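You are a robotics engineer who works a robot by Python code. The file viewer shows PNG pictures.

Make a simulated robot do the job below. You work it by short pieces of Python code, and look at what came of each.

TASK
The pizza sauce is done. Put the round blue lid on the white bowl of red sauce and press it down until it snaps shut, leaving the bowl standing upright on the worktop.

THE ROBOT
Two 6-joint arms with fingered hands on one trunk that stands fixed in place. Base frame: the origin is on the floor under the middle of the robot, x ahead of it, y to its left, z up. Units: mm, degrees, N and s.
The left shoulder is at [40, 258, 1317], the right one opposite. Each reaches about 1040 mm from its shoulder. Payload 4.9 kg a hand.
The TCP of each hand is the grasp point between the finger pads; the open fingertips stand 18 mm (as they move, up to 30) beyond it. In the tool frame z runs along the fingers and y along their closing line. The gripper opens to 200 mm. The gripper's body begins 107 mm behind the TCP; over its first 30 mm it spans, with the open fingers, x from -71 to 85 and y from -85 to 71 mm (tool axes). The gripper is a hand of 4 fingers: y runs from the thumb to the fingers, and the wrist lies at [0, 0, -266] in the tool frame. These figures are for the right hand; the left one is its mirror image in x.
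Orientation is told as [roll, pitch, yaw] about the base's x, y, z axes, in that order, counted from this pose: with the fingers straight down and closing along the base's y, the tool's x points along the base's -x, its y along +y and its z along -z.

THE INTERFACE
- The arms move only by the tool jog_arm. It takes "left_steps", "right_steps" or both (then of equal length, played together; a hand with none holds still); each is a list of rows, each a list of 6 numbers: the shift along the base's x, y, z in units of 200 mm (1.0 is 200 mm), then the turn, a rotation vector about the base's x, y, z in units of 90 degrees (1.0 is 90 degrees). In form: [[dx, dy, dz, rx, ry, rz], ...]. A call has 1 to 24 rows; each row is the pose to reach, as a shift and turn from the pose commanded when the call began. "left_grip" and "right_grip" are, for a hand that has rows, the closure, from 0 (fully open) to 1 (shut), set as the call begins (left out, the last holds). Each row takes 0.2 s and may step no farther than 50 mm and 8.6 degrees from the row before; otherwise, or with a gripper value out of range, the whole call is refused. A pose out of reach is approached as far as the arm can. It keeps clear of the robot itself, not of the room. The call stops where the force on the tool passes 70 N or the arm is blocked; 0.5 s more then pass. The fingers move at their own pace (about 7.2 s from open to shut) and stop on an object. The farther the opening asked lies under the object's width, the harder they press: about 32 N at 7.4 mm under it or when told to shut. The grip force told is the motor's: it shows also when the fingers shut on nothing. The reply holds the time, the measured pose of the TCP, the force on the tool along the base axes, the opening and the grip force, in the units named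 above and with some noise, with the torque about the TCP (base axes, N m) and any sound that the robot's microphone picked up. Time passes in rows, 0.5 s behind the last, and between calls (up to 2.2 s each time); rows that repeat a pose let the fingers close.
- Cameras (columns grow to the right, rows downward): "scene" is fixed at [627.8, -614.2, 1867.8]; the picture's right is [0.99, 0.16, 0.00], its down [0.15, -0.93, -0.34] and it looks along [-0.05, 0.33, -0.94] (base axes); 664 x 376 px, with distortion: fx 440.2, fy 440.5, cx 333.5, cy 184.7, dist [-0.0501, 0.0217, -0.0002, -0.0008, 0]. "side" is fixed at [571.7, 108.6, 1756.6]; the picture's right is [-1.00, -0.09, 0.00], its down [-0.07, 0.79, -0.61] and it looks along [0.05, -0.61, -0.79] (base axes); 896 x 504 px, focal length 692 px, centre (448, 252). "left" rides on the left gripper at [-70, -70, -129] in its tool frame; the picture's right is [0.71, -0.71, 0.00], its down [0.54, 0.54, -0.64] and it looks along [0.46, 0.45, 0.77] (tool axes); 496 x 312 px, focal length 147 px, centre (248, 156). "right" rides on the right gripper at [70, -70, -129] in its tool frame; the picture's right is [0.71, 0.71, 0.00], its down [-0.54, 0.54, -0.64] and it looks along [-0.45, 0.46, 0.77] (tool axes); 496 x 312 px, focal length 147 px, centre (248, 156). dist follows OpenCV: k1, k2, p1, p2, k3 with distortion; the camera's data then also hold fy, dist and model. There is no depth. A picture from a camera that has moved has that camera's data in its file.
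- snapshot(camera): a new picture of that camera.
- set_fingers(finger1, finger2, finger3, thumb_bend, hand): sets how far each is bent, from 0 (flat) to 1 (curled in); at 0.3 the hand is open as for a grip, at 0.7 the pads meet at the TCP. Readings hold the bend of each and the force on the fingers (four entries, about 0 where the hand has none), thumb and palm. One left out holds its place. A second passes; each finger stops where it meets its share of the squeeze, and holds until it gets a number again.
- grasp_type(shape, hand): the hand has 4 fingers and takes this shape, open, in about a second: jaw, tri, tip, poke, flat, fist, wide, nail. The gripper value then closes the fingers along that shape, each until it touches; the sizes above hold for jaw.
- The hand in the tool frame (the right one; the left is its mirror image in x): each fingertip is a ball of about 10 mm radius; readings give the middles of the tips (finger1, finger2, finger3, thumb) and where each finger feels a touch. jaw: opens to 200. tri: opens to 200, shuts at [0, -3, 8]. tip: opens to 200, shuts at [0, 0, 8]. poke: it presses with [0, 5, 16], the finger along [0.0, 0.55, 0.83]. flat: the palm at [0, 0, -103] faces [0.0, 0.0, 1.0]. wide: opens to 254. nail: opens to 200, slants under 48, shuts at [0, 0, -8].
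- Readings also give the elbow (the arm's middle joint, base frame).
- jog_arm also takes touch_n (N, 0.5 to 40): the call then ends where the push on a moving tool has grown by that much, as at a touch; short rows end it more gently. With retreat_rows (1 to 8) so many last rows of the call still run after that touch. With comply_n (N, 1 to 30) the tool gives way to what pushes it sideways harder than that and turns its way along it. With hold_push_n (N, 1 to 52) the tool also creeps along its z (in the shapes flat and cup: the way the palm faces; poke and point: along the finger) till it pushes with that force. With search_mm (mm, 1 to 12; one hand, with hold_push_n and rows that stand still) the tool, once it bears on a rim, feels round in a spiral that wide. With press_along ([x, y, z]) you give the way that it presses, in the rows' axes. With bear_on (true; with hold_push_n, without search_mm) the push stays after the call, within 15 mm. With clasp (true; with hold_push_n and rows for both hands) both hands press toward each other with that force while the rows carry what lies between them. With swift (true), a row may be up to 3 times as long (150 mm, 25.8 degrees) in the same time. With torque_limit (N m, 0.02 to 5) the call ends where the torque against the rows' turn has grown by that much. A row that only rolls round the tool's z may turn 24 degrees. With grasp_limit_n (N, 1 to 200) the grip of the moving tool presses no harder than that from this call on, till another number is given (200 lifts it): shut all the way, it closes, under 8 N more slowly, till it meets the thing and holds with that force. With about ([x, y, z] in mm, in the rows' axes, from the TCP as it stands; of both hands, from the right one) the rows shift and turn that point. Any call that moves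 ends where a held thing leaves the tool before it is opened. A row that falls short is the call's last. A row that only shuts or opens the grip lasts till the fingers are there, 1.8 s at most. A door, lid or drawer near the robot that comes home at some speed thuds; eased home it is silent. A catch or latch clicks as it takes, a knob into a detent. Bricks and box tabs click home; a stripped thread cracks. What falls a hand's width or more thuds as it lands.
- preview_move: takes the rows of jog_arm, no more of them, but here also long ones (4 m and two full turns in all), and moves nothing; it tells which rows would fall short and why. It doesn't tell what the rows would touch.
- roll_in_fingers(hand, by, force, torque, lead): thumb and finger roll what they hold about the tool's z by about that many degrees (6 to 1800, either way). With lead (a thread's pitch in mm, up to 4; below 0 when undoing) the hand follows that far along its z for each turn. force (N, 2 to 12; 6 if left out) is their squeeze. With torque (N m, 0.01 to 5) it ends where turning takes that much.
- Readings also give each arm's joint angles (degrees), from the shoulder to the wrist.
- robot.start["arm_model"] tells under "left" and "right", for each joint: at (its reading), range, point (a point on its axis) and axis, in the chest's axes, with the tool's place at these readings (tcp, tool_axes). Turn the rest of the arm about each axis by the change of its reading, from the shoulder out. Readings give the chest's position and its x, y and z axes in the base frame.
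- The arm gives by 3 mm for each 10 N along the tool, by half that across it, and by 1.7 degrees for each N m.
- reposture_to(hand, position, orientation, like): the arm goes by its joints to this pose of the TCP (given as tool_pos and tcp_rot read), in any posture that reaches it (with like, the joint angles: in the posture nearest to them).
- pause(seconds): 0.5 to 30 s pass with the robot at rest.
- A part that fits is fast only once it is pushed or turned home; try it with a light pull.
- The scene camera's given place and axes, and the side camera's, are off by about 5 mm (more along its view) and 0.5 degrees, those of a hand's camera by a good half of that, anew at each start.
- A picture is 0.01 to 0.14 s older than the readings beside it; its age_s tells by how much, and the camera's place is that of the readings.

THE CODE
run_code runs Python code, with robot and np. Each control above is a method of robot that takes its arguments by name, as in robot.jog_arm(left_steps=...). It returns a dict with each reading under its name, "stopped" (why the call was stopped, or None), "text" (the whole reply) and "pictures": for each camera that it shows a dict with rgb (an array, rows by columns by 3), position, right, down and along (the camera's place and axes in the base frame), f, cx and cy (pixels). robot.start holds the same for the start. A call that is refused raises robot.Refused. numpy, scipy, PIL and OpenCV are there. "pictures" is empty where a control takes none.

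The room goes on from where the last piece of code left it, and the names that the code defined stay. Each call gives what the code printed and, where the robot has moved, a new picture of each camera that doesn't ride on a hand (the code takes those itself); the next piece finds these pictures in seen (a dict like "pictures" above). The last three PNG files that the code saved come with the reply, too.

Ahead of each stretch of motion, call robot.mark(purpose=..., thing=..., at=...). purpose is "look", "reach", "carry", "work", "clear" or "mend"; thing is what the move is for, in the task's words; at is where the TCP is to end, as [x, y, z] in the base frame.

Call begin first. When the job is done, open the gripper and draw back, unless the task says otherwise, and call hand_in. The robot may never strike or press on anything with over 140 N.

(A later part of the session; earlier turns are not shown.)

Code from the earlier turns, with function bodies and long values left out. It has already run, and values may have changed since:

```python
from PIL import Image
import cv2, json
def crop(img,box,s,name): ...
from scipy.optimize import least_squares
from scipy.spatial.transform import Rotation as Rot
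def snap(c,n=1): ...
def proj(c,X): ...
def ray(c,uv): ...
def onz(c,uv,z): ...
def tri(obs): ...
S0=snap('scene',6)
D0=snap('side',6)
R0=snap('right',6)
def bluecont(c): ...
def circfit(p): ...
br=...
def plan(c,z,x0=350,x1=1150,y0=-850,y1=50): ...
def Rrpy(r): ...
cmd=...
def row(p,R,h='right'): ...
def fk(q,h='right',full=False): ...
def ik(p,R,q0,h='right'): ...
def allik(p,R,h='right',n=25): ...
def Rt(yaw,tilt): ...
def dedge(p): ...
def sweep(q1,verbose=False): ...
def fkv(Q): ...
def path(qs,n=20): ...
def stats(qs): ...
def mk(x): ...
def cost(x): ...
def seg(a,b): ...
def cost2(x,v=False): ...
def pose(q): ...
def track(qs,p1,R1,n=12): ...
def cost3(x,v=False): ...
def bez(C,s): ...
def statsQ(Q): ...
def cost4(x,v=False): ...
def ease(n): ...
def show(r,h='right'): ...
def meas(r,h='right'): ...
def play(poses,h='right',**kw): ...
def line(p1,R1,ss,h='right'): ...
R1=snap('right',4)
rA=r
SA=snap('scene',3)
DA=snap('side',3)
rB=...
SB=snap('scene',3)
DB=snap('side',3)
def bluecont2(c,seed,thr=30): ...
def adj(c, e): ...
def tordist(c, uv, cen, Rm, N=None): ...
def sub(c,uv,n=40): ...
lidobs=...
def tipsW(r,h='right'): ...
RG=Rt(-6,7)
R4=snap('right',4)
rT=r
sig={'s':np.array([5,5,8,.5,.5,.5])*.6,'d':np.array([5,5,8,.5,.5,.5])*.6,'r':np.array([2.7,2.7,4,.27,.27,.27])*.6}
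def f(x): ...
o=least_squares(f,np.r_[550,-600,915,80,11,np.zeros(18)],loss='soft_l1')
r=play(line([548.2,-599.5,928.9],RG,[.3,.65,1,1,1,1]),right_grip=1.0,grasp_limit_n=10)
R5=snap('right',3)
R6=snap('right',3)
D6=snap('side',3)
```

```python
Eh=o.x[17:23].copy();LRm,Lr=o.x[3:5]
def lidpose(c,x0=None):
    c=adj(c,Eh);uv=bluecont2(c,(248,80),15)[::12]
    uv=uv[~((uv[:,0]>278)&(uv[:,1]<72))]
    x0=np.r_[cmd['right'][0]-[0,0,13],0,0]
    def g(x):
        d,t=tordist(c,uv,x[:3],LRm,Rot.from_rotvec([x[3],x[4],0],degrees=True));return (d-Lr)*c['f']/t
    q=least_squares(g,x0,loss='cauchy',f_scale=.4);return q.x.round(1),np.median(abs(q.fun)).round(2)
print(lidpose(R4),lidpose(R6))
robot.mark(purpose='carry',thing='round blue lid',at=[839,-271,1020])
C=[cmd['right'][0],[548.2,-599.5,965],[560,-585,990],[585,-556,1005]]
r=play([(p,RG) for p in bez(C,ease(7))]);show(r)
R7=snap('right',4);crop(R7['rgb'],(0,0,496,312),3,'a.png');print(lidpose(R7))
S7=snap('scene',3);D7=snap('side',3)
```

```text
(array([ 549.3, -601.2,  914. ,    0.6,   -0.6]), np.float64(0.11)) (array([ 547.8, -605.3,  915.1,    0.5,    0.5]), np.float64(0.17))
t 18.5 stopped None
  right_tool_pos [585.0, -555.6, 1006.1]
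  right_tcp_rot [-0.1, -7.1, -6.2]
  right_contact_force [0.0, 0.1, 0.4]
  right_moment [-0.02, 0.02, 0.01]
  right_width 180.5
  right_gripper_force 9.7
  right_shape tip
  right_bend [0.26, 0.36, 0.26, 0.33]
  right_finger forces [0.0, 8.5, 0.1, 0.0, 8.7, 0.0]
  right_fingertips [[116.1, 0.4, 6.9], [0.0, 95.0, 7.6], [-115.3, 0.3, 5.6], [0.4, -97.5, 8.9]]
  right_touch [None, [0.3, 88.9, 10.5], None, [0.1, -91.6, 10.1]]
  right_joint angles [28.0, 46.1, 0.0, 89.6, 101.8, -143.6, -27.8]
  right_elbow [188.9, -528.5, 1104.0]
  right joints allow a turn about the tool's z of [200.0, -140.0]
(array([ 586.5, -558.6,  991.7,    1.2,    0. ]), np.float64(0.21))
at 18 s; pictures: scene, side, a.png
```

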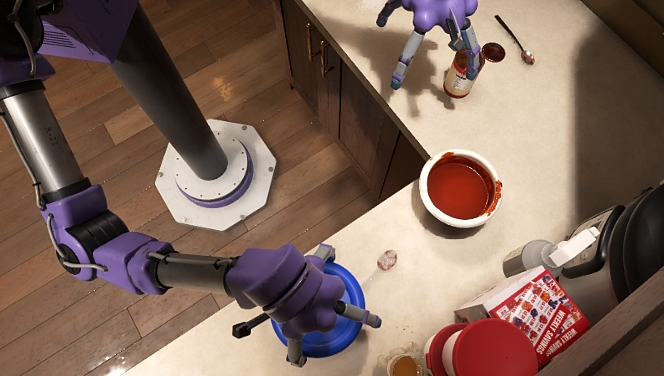

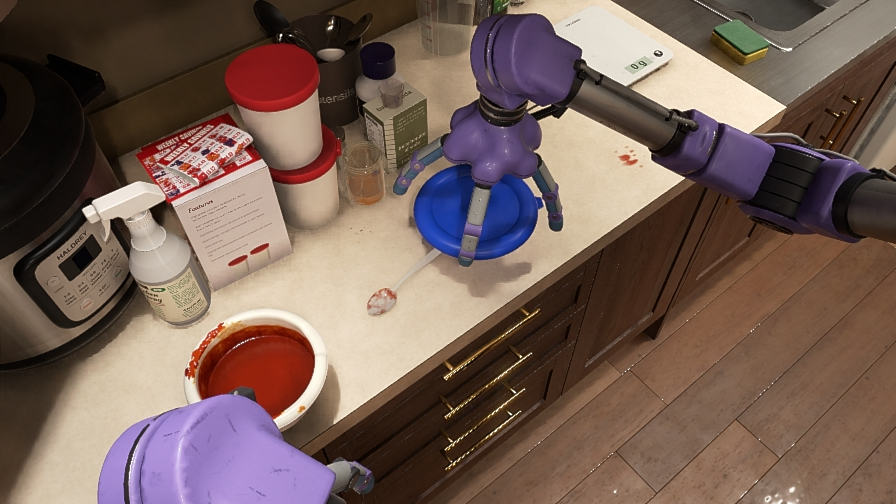

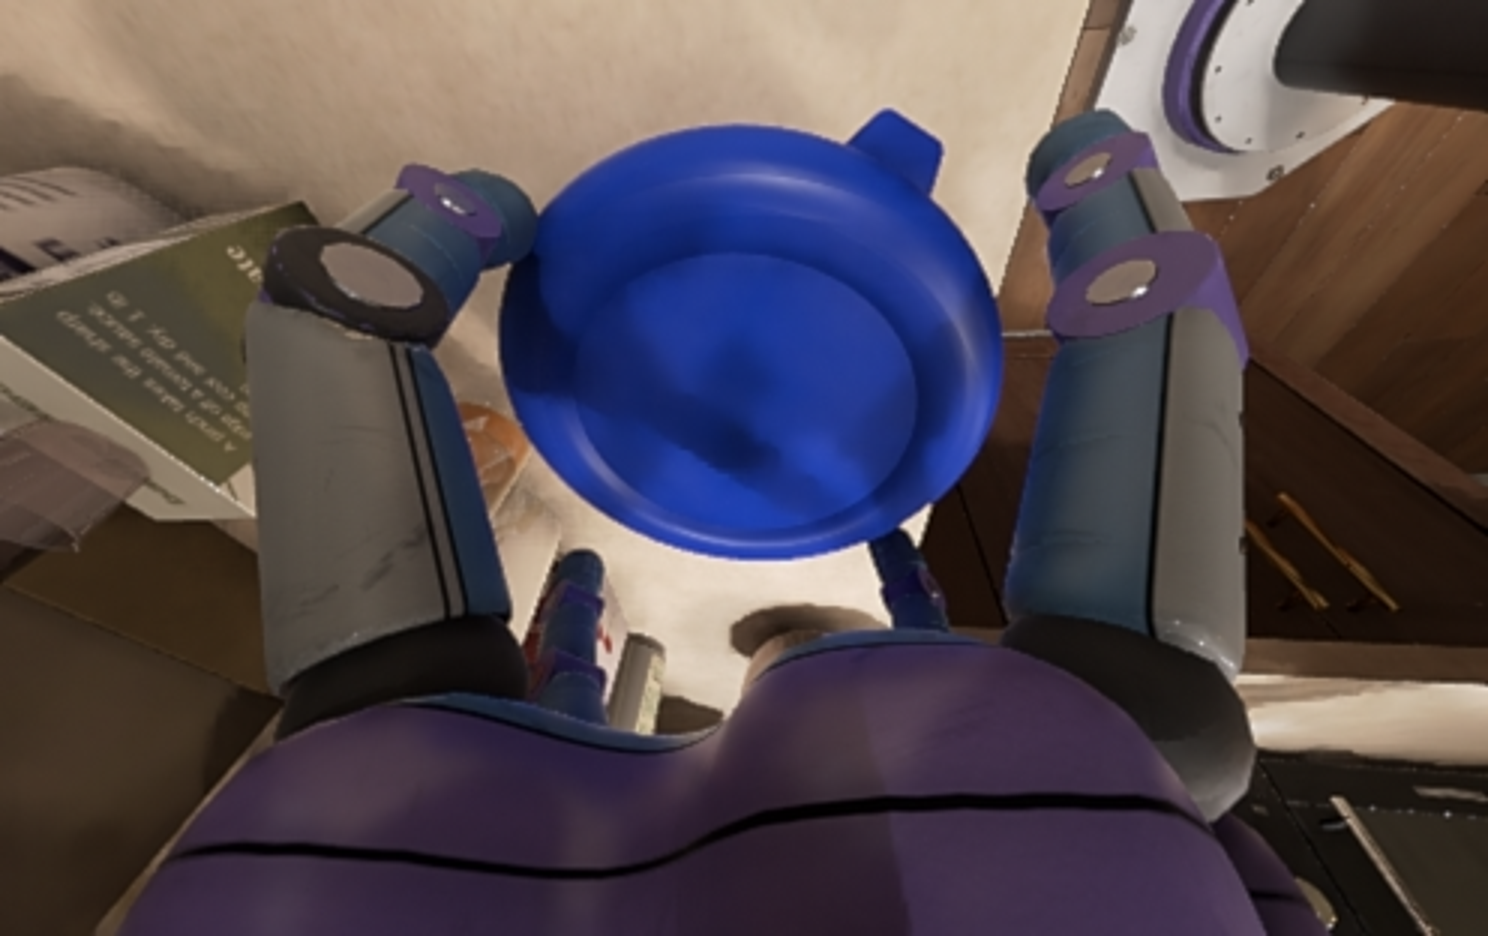

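```python
from scipy.ndimage import map_coordinates,gaussian_filter1d
def edges(c,cen,R,ch,angs,w=6):
    out=[]
    for a in np.radians(angs):
        rr=np.arange(R-w,R+w,.1);X=np.c_[cen[0]+rr*np.cos(a),cen[1]+rr*np.sin(a),np.full(len(rr),cen[2])]
        uv=proj(c,X);v=map_coordinates(ch,[uv[:,1]-.5,uv[:,0]-.5],order=3);g=-np.gradient(gaussian_filter1d(v,4,mode='nearest'))
        out.append(uv[np.argmax(g)])
    return np.array(out)
es=edges(S0,(842.3,-271,1000),88.8,S0['rgb'][...,2].astype(float),np.arange(20,325,7),4)
ed=edges(D0,(839.4,-270.7,1000),86.2,D0['rgb'][...,2].astype(float),np.r_[np.arange(128,305,5),np.arange(15,35,5)],4)
e1=edges(R1,(840,-272,1000),92,R1['rgb'][...,2].astype(float),np.arange(0,360,10),14)
def ov(c,uv,box,s,name):
    im=np.array(Image.fromarray(c['rgb']).crop(box).resize(((box[2]-box[0])*s,(box[3]-box[1])*s),Image.BICUBIC))
    for u in uv: cv2.circle(im,(int((u[0]-box[0])*s),int((u[1]-box[1])*s)),2,(0,200,0),-1)
    Image.fromarray(im).save(name)
ov(S0,es,(405,135,520,250),7,'a.png');ov(D0,ed,(170,295,345,445),6,'b.png')
e1=np.array([(165,635),(185,565),(250,510),(330,460),(420,420),(520,399),(700,405),(790,430),(845,478),(865,535),(835,600),(760,655),(650,715),(540,745),(190,700)])/12+[220,100]
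bowlobs=[('s',S0,es),('d',D0,ed),('r',R0,br),('r',R1,e1)]
# fingertip offsets seen in the fixed cameras (pixels)
tipobs=[('s',S0,robot.start,1,(-1.6,-1.4)),('s',S0,robot.start,3,(-2.5,0)),('s',SA,rA,2,(1,0)),('s',SA,rA,3,(0,0)),('s',SB,rB,0,(-.3,-1)),('s',SB,rB,1,(.2,-2.6)),('s',SB,rB,2,(.2,0)),('s',SB,rB,3,(0,0)),
('d',D0,robot.start,1,(0,.6)),('d',D0,robot.start,2,(-1.8,-.8)),('d',DA,rA,0,(.8,-.3)),('d',DA,rA,1,(-.3,.3)),('d',DA,rA,2,(-1.3,-1.3)),('d',DB,rB,0,(.6,.3)),('d',DB,rB,1,(0,-.3)),('d',DB,rB,2,(0,-1.6)),('d',DB,rB,3,(0,-.5))]
def f2(x):
    E={'s':x[5:11],'d':x[11:17],'r':x[17:23]};out=[]
    for k,c,uv in lidobs:
        d,t=tordist(adj(c,E[k]),uv,x[:3],x[3]);out.append(((d-x[4])*c['f']/t-x[28+'sdr'.index(k)])/1.0)
    for k,c,uv in bowlobs:
        d,t=tordist(adj(c,E[k]),uv,x[23:26],x[26]);out.append(((d-x[27])*c['f']/t-x[31+'sdr'.index(k)])/1.0)
    for k,c,rr,i,off in tipobs:
        X=tipsW(rr)[i];out.append((proj(adj(c,E[k]),X)[0]-proj(c,X)[0]-off)/1.3)
    return np.concatenate(out+[E[k]/sig[k] for k in E]+[x[28:34]/.4])
o2=least_squares(f2,np.r_[o.x[:5],np.zeros(18),840,-271,1000,80,7,np.zeros(6)],loss='soft_l1');print(o2.x.round(2),np.median(abs(o2.fun)))
BC=o2.x[23:26]
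RP=Rot.from_euler('x',-0.7,degrees=True)*Rt(-3,7.3)
pH=np.array([BC[0]-1.5,BC[1]+2.5,1045])
C=[cmd['right'][0],[640,-490,1032],[730,-360,1050],pH];ss=ease(14)
rv=(RP*RG.inv()).as_rotvec()
ps=[(p,Rot.from_euler('y',-2*np.sin(np.pi*s)**2,degrees=True)*Rot.from_rotvec(rv*s)*RG) for p,s in zip(bez(C,ss),ss)]
q=np.array(r['right_joint angles'])
for p,R in ps: q,e=ik(p,R,q);print(p.round(),q.round(),round(e,1))
print(robot.preview_move(right_steps=[row(*a) for a in ps]+[row(pH-[0,0,40],RP)])['text'])
```

```text
[ 550.27 -600.91  913.61   82.1     8.58    0.25    0.59    9.13   -0.12    0.02   -0.02   -0.87   -0.74    0.12   -0.08    0.08    0.15   -2.22
   -0.03    1.54    0.15   -0.01    0.08  840.14 -272.63  996.04   76.02    9.69    0.27    0.02   -0.1     0.24   -0.06   -0.29] 0.1727395835074301
[ 587. -553. 1006.] [  28.   46.    0.   90.  102. -145.  -27.] 0.0
[ 594. -544. 1009.] [  30.   44.    0.   89.  102. -147.  -26.] 0.0
[ 606. -530. 1014.] [  32.   40.    0.   89.  102. -151.  -23.] 0.0
[ 622. -510. 1020.] [  35.   36.    0.   88.  101. -155.  -20.] 0.0
[ 642. -485. 1026.] [  38.   31.    0.   87.   99. -158.  -18.] 0.0
[ 665. -455. 1032.] [  41.   26.    0.   84.   94. -160.  -18.] 0.0
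[ 692. -422. 1037.] [  45.   20.    0.   81.   87. -159.  -20.] 0.0
[ 720. -389. 1041.] [  49.   14.    0.   75.   78. -155.  -24.] 0.0
[ 749. -356. 1044.] [  54.   10.    0.   68.   68. -149.  -29.] 0.0
[ 776. -328. 1045.] [  58.    6.    0.   59.   59. -142.  -35.] 0.0
[ 801. -303. 1046.] [  64.    4.    0.   50.   51. -134.  -39.] 0.0
[ 821. -285. 1046.] [  69.    2.    0.   40.   45. -127.  -44.] 0.0
[ 834. -274. 1045.] [  73.    1.    0.   32.   40. -120.  -47.] 0.0
[ 839. -270. 1045.] [  75.    1.    0.   28.   39. -117.  -48.] 0.0
every row is in reach
right fingertips at the last pose, as now bent (base frame): [[725.0, -265.0, 983.0], [845.0, -176.0, 996.0], [954.0, -276.0, 1014.0], [835.0, -368.0, 997.0]]
at 18 s; pictures: scene, side, a.png, b.png
```

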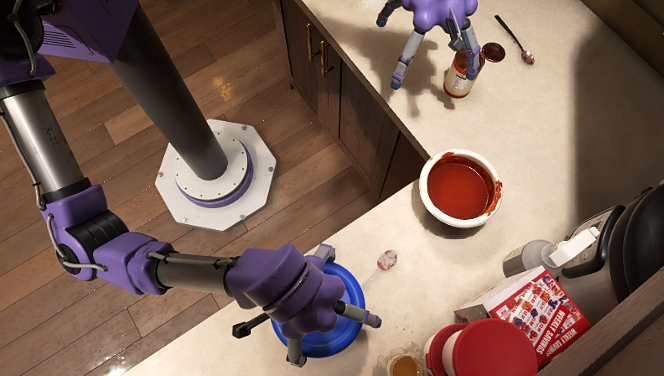

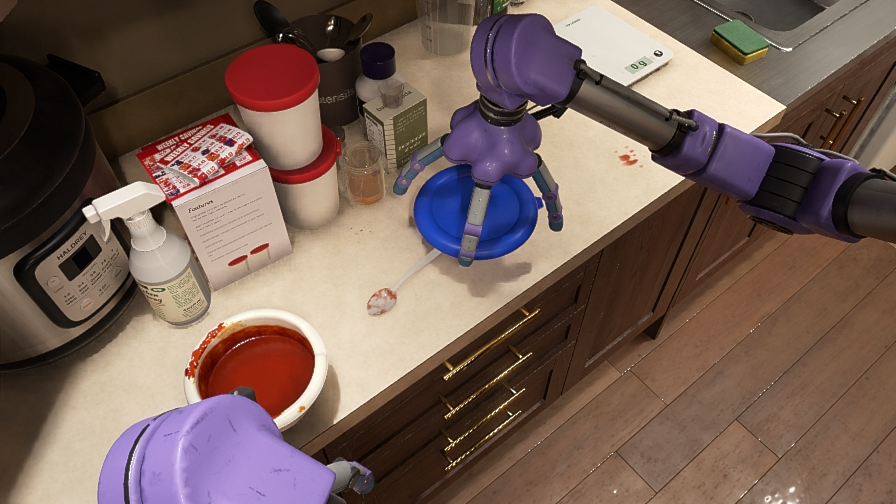

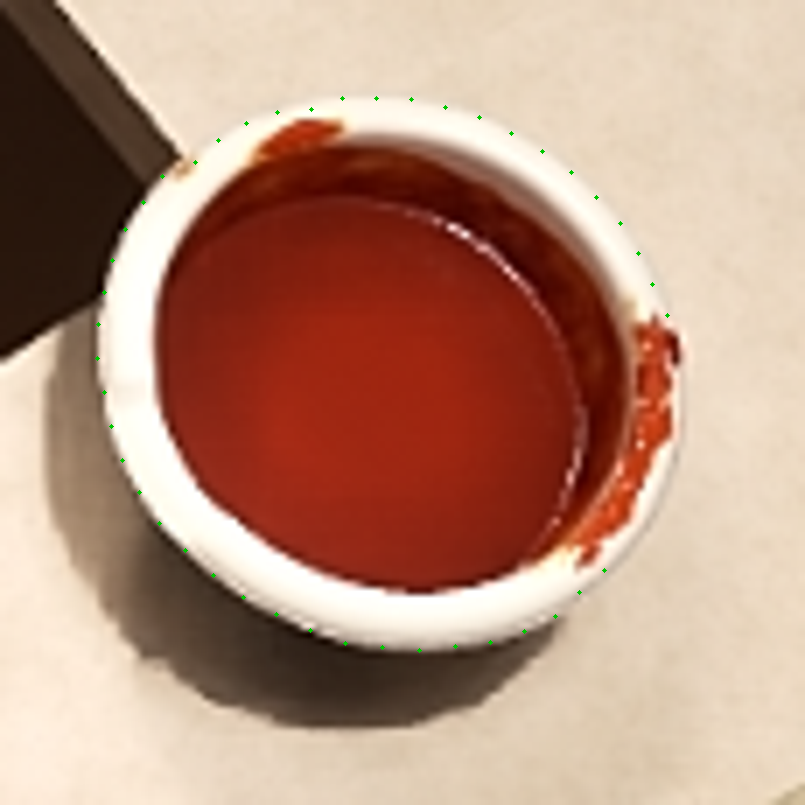

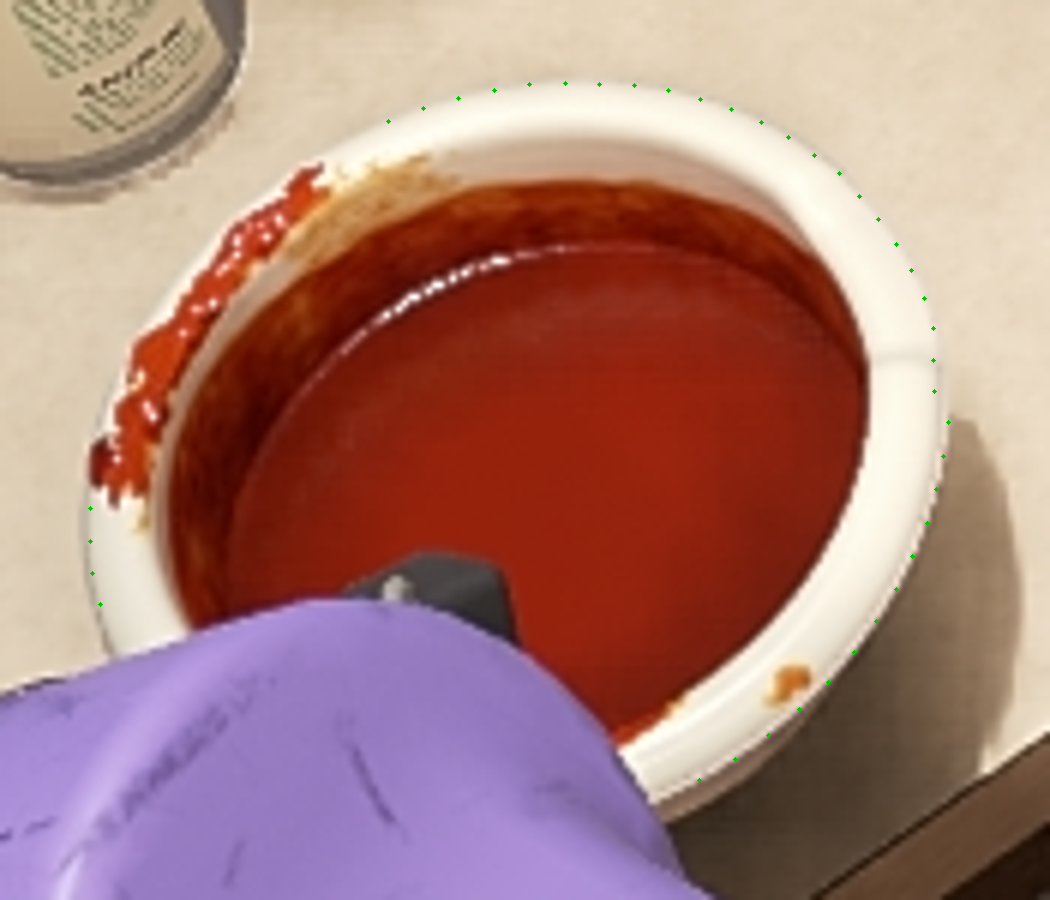

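```python
r=play(ps);show(r);rH=r
R8=snap('right',4);S8=snap('scene',5);D8=snap('side',5);print(lidpose(R8))
crop(R8['rgb'],(0,0,496,312),3,'a.png');crop(S8['rgb'],(395,115,540,250),7,'b.png');crop(D8['rgb'],(140,260,380,460),5,'c.png')
```

```text
t 21.8 stopped None
  right_tool_pos [837.6, -270.6, 1044.4]
  right_tcp_rot [-0.6, -7.4, -3.1]
  right_contact_force [0.5, -0.5, -1.0]
  right_moment [0.0, 0.01, 0.02]
  right_width 180.5
  right_gripper_force 9.8
  right_shape tip
  right_bend [0.26, 0.36, 0.26, 0.33]
  right_finger forces [0.0, 8.4, 0.0, 0.0, 8.6, 0.0]
  right_fingertips [[116.1, 0.4, 6.9], [0.0, 95.0, 7.6], [-115.3, 0.3, 5.6], [0.4, -97.5, 8.9]]
  right_touch [None, [0.5, 89.6, 9.6], None, [0.7, -90.9, 10.1]]
  right_joint angles [74.9, 0.6, 0.0, 27.9, 38.7, -117.5, -48.0]
  right_elbow [410.2, -262.6, 1252.5]
  right joints allow a turn about the tool's z of [220.0, -120.0]
(array([ 839.2, -274.6, 1028.5,   -0.5,   -0.9]), np.float64(0.4))
at 22 s; pictures: scene, side, a.png, b.png, c.png
```

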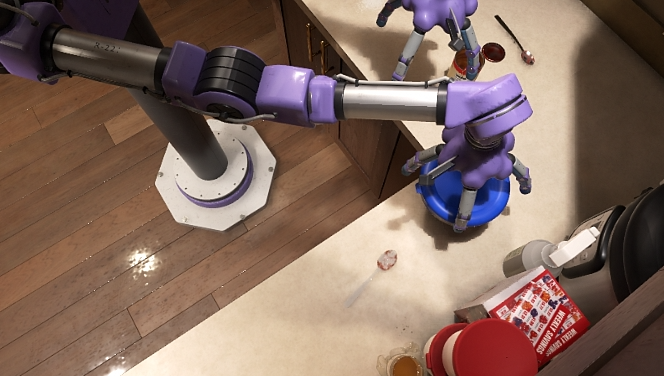

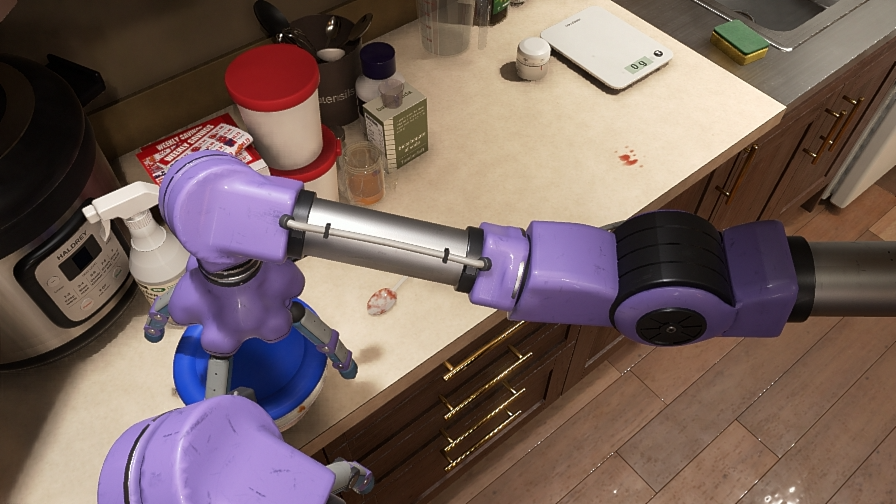

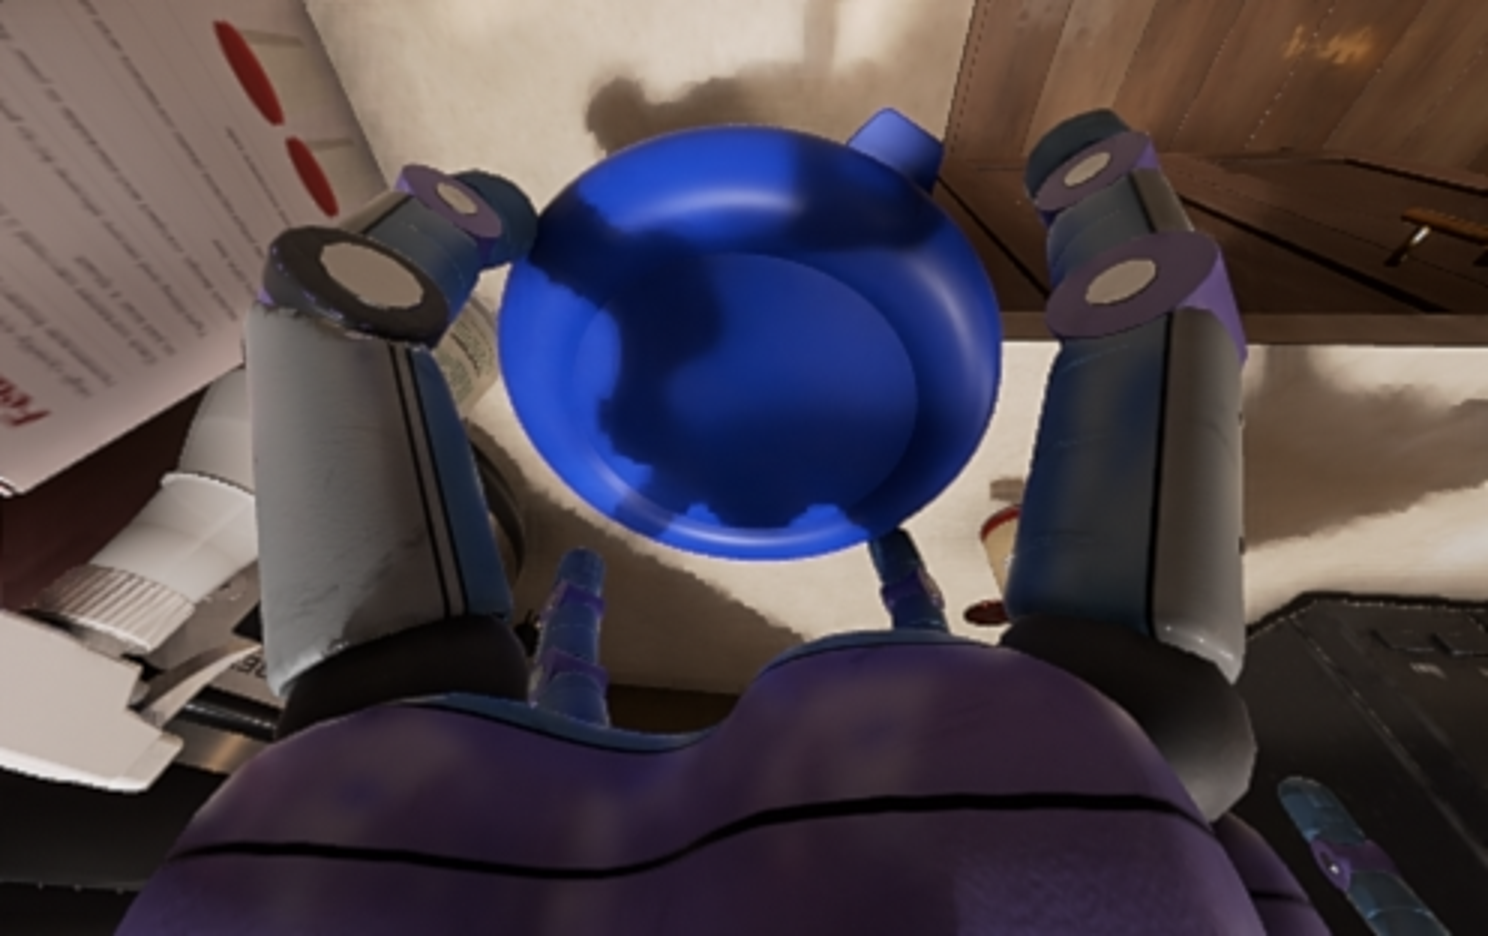

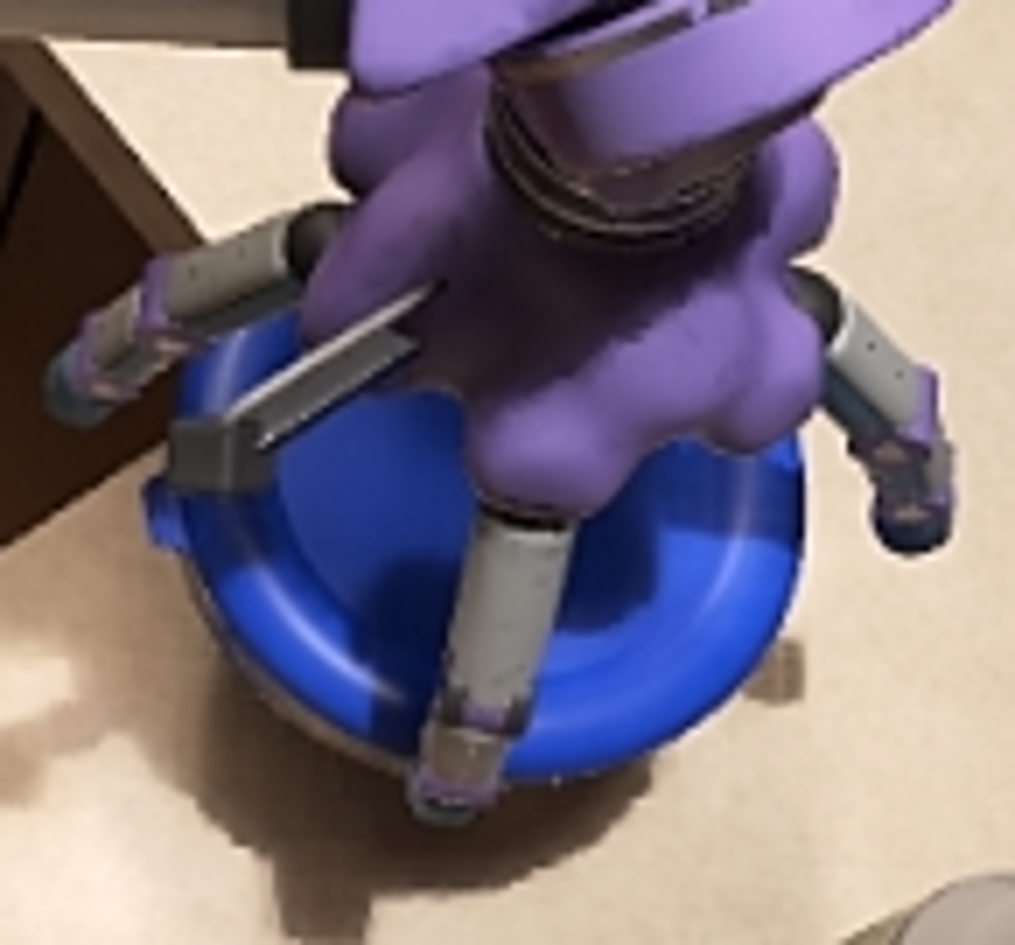

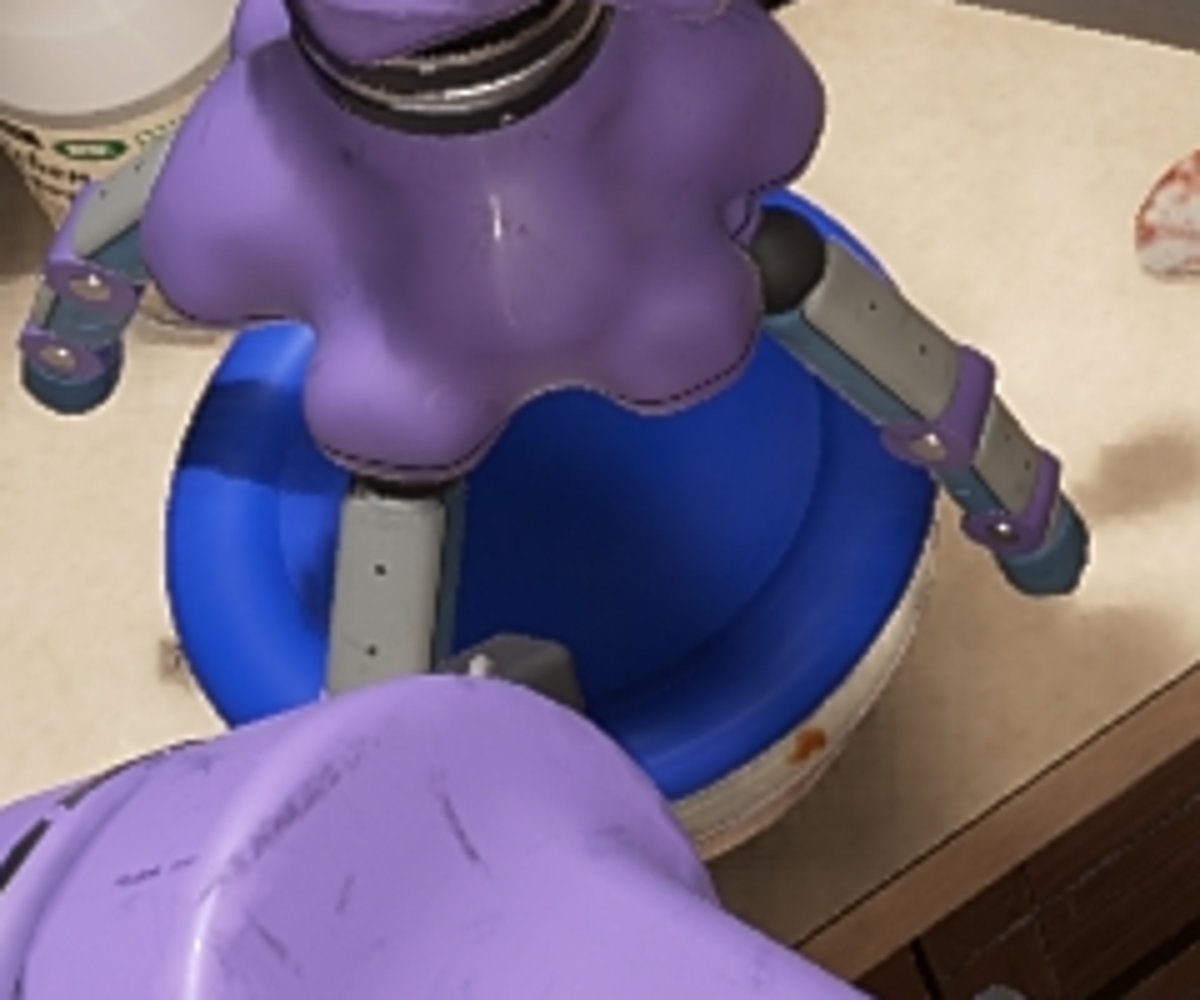

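```python
E={'s':o2.x[5:11],'d':o2.x[11:17],'r':o2.x[17:23]}
def bl(c): im=c['rgb'].astype(float);return im[...,2]*.3-im[...,0]
ls=edges(S8,(841,-273,1033),92,bl(S8),np.r_[np.arange(290,365,5),np.arange(155,175,5),np.arange(215,250,5)],5)
ld=edges(D8,(839,-273,1031),91.5,bl(D8),np.r_[np.arange(-25,40,5),np.arange(108,165,5),np.arange(208,232,5)],5)
ov(S8,ls,(395,115,540,250),7,'b.png');ov(D8,ld,(140,260,380,460),5,'c.png')
def fitlid(obs,x0,tilt=False):
    def g(x):
        out=[]
        for k,c,uv in obs:
            d,t=tordist(adj(c,E[k]),uv,x[:3],o2.x[3],Rot.from_rotvec([x[3],x[4],0],degrees=True) if tilt else None);out.append((d-o2.x[4])*c['f']/t-o2.x[28+'sdr'.index(k)])
        return np.concatenate(out)
    q=least_squares(g,np.r_[x0,0,0] if tilt else x0,loss='soft_l1',f_scale=.5);return q.x.round(1),np.median(abs(q.fun)).round(2)
print(fitlid([('s',S8,ls),('d',D8,ld)],[840,-273,1030.]),BC)
print(fitlid([('s',S8,ls),('d',D8,ld)],[840,-273,1030.],True))
```

```text
(array([ 838.9, -273.5, 1030.5]), np.float64(0.28)) [ 840.14469491 -272.63285238  996.03681825]
(array([ 839.2, -273.8, 1030.2,   -1.2,    0. ]), np.float64(0.19))
at 22 s; pictures: b.png, c.png
```

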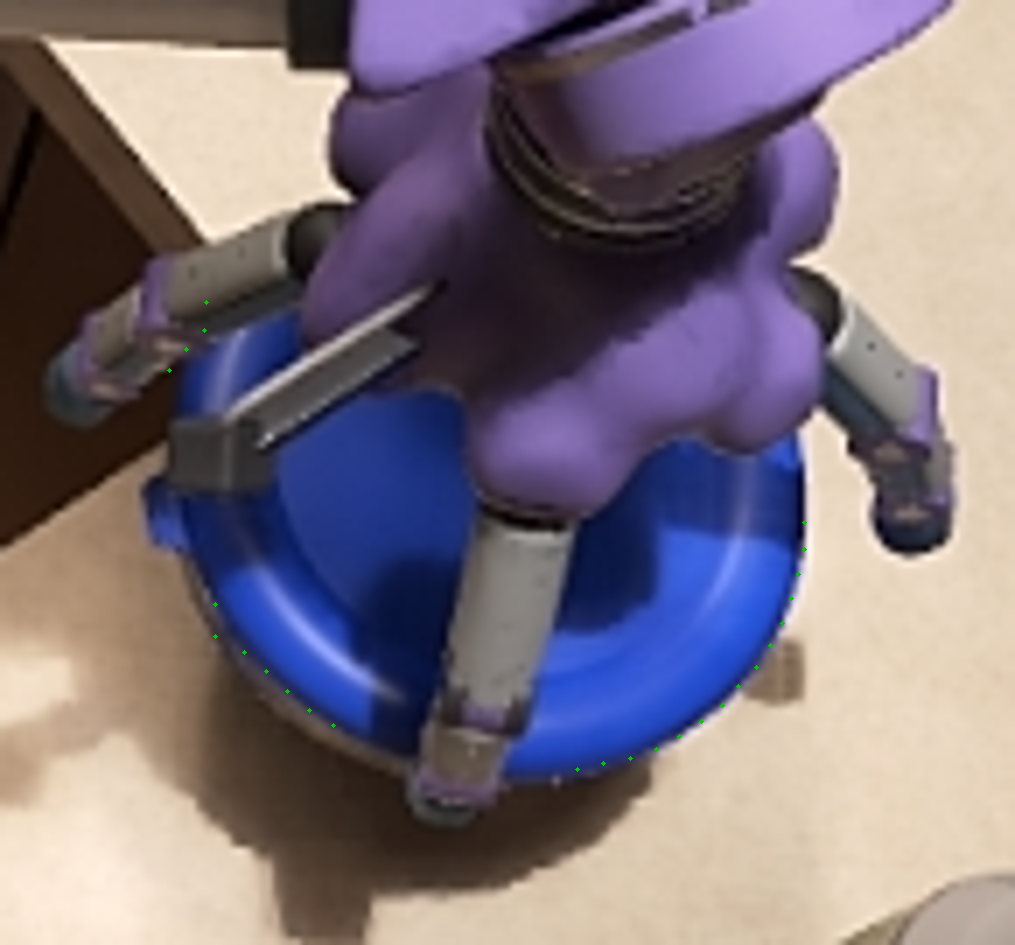

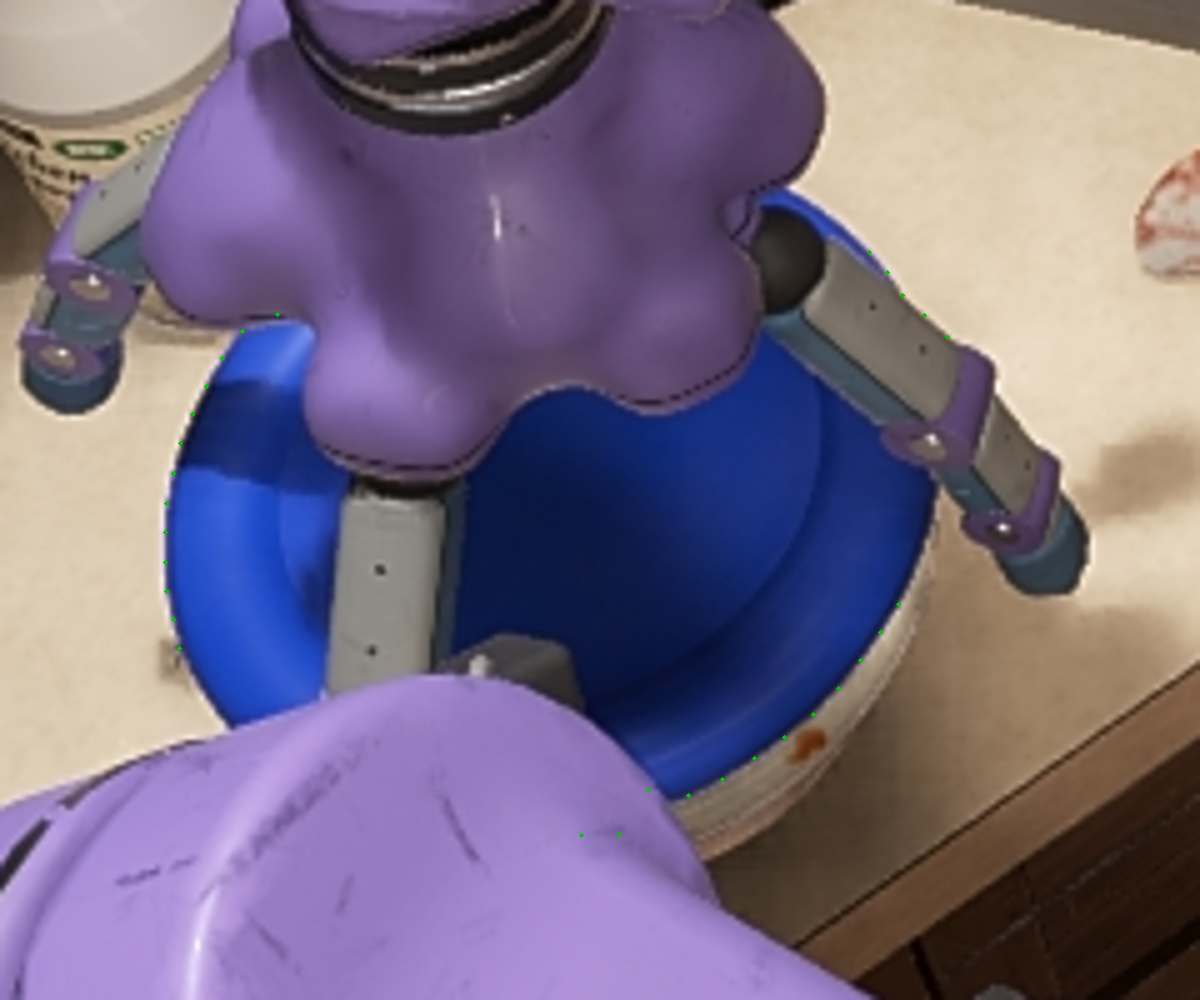

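```python
RP2=Rot.from_euler('x',-0.2,degrees=True)*Rt(-3,7.2)
xy=pH[:2]+[0.9,0.9]
ps=line([*xy,1033],RP2,[.33,.67,1])+[(np.array([*xy,z]),RP2) for z in np.arange(1030,1005,-2)]
r=play(ps,touch_n=3);show(r);rP=r
R9=snap('right',4);S9=snap('scene',5);D9=snap('side',5);print(lidpose(R9))
ls=edges(S9,(841,-273,1007),92,bl(S9),np.r_[np.arange(290,365,5),np.arange(215,250,5)],5)
ld=edges(D9,(839,-273,1005),91.5,bl(D9),np.r_[np.arange(-25,35,5),np.arange(125,165,5),np.arange(218,232,5)],5)
print(fitlid([('s',S9,ls),('d',D9,ld)],[840,-273,1005.]),fitlid([('s',S9,ls),('d',D9,ld)],[840,-273,1005.],True))
crop(R9['rgb'],(0,0,496,312),3,'a.png');ov(S9,ls,(395,115,540,250),7,'b.png');ov(D9,ld,(140,260,380,460),5,'c.png')
```

```text
t 25.3 stopped stopped in row 15 (right hand): the force on the tool changed by as much as was asked; the commanded pose now lies on the row's line, as far along as the tool got
  right_tool_pos [839.2, -269.7, 1013.3]
  right_tcp_rot [0.1, -7.2, -3.2]
  right_contact_force [-0.8, -0.3, 1.4]
  right_moment [0.08, -0.02, 0.01]
  right_width 180.3
  right_gripper_force 9.4
  right_shape tip
  right_bend [0.26, 0.36, 0.26, 0.33]
  right_finger forces [0.0, 9.1, 0.1, 0.0, 9.2, 0.0]
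  right_fingertips [[116.1, 0.4, 6.9], [0.0, 95.0, 7.6], [-115.3, 0.3, 5.6], [0.4, -97.5, 8.9]]
  right_touch [None, [1.5, 88.2, 10.3], None, [0.3, -91.2, 9.4]]
  right_joint angles [74.4, 0.7, 0.0, 24.5, 36.4, -112.0, -51.0]
  right_elbow [407.9, -265.1, 1250.1]
  right joints allow a turn about the tool's z of [220.0, -120.0]
  stopped in row 15 (right hand) the force on the tool changed by as much as was asked; the commanded pose now lies on the row's line, as far along as the tool got
(array([ 840. , -273.9,  999.8,    0.1,   -0.8]), np.float64(0.23))
(array([ 840.6, -271.7, 1001. ]), np.float64(0.21)) (array([ 840.9, -272. , 1000.7,   -1.6,    0.3]), np.float64(0.18))
at 25 s; pictures: scene, side, a.png, b.png, c.png
```

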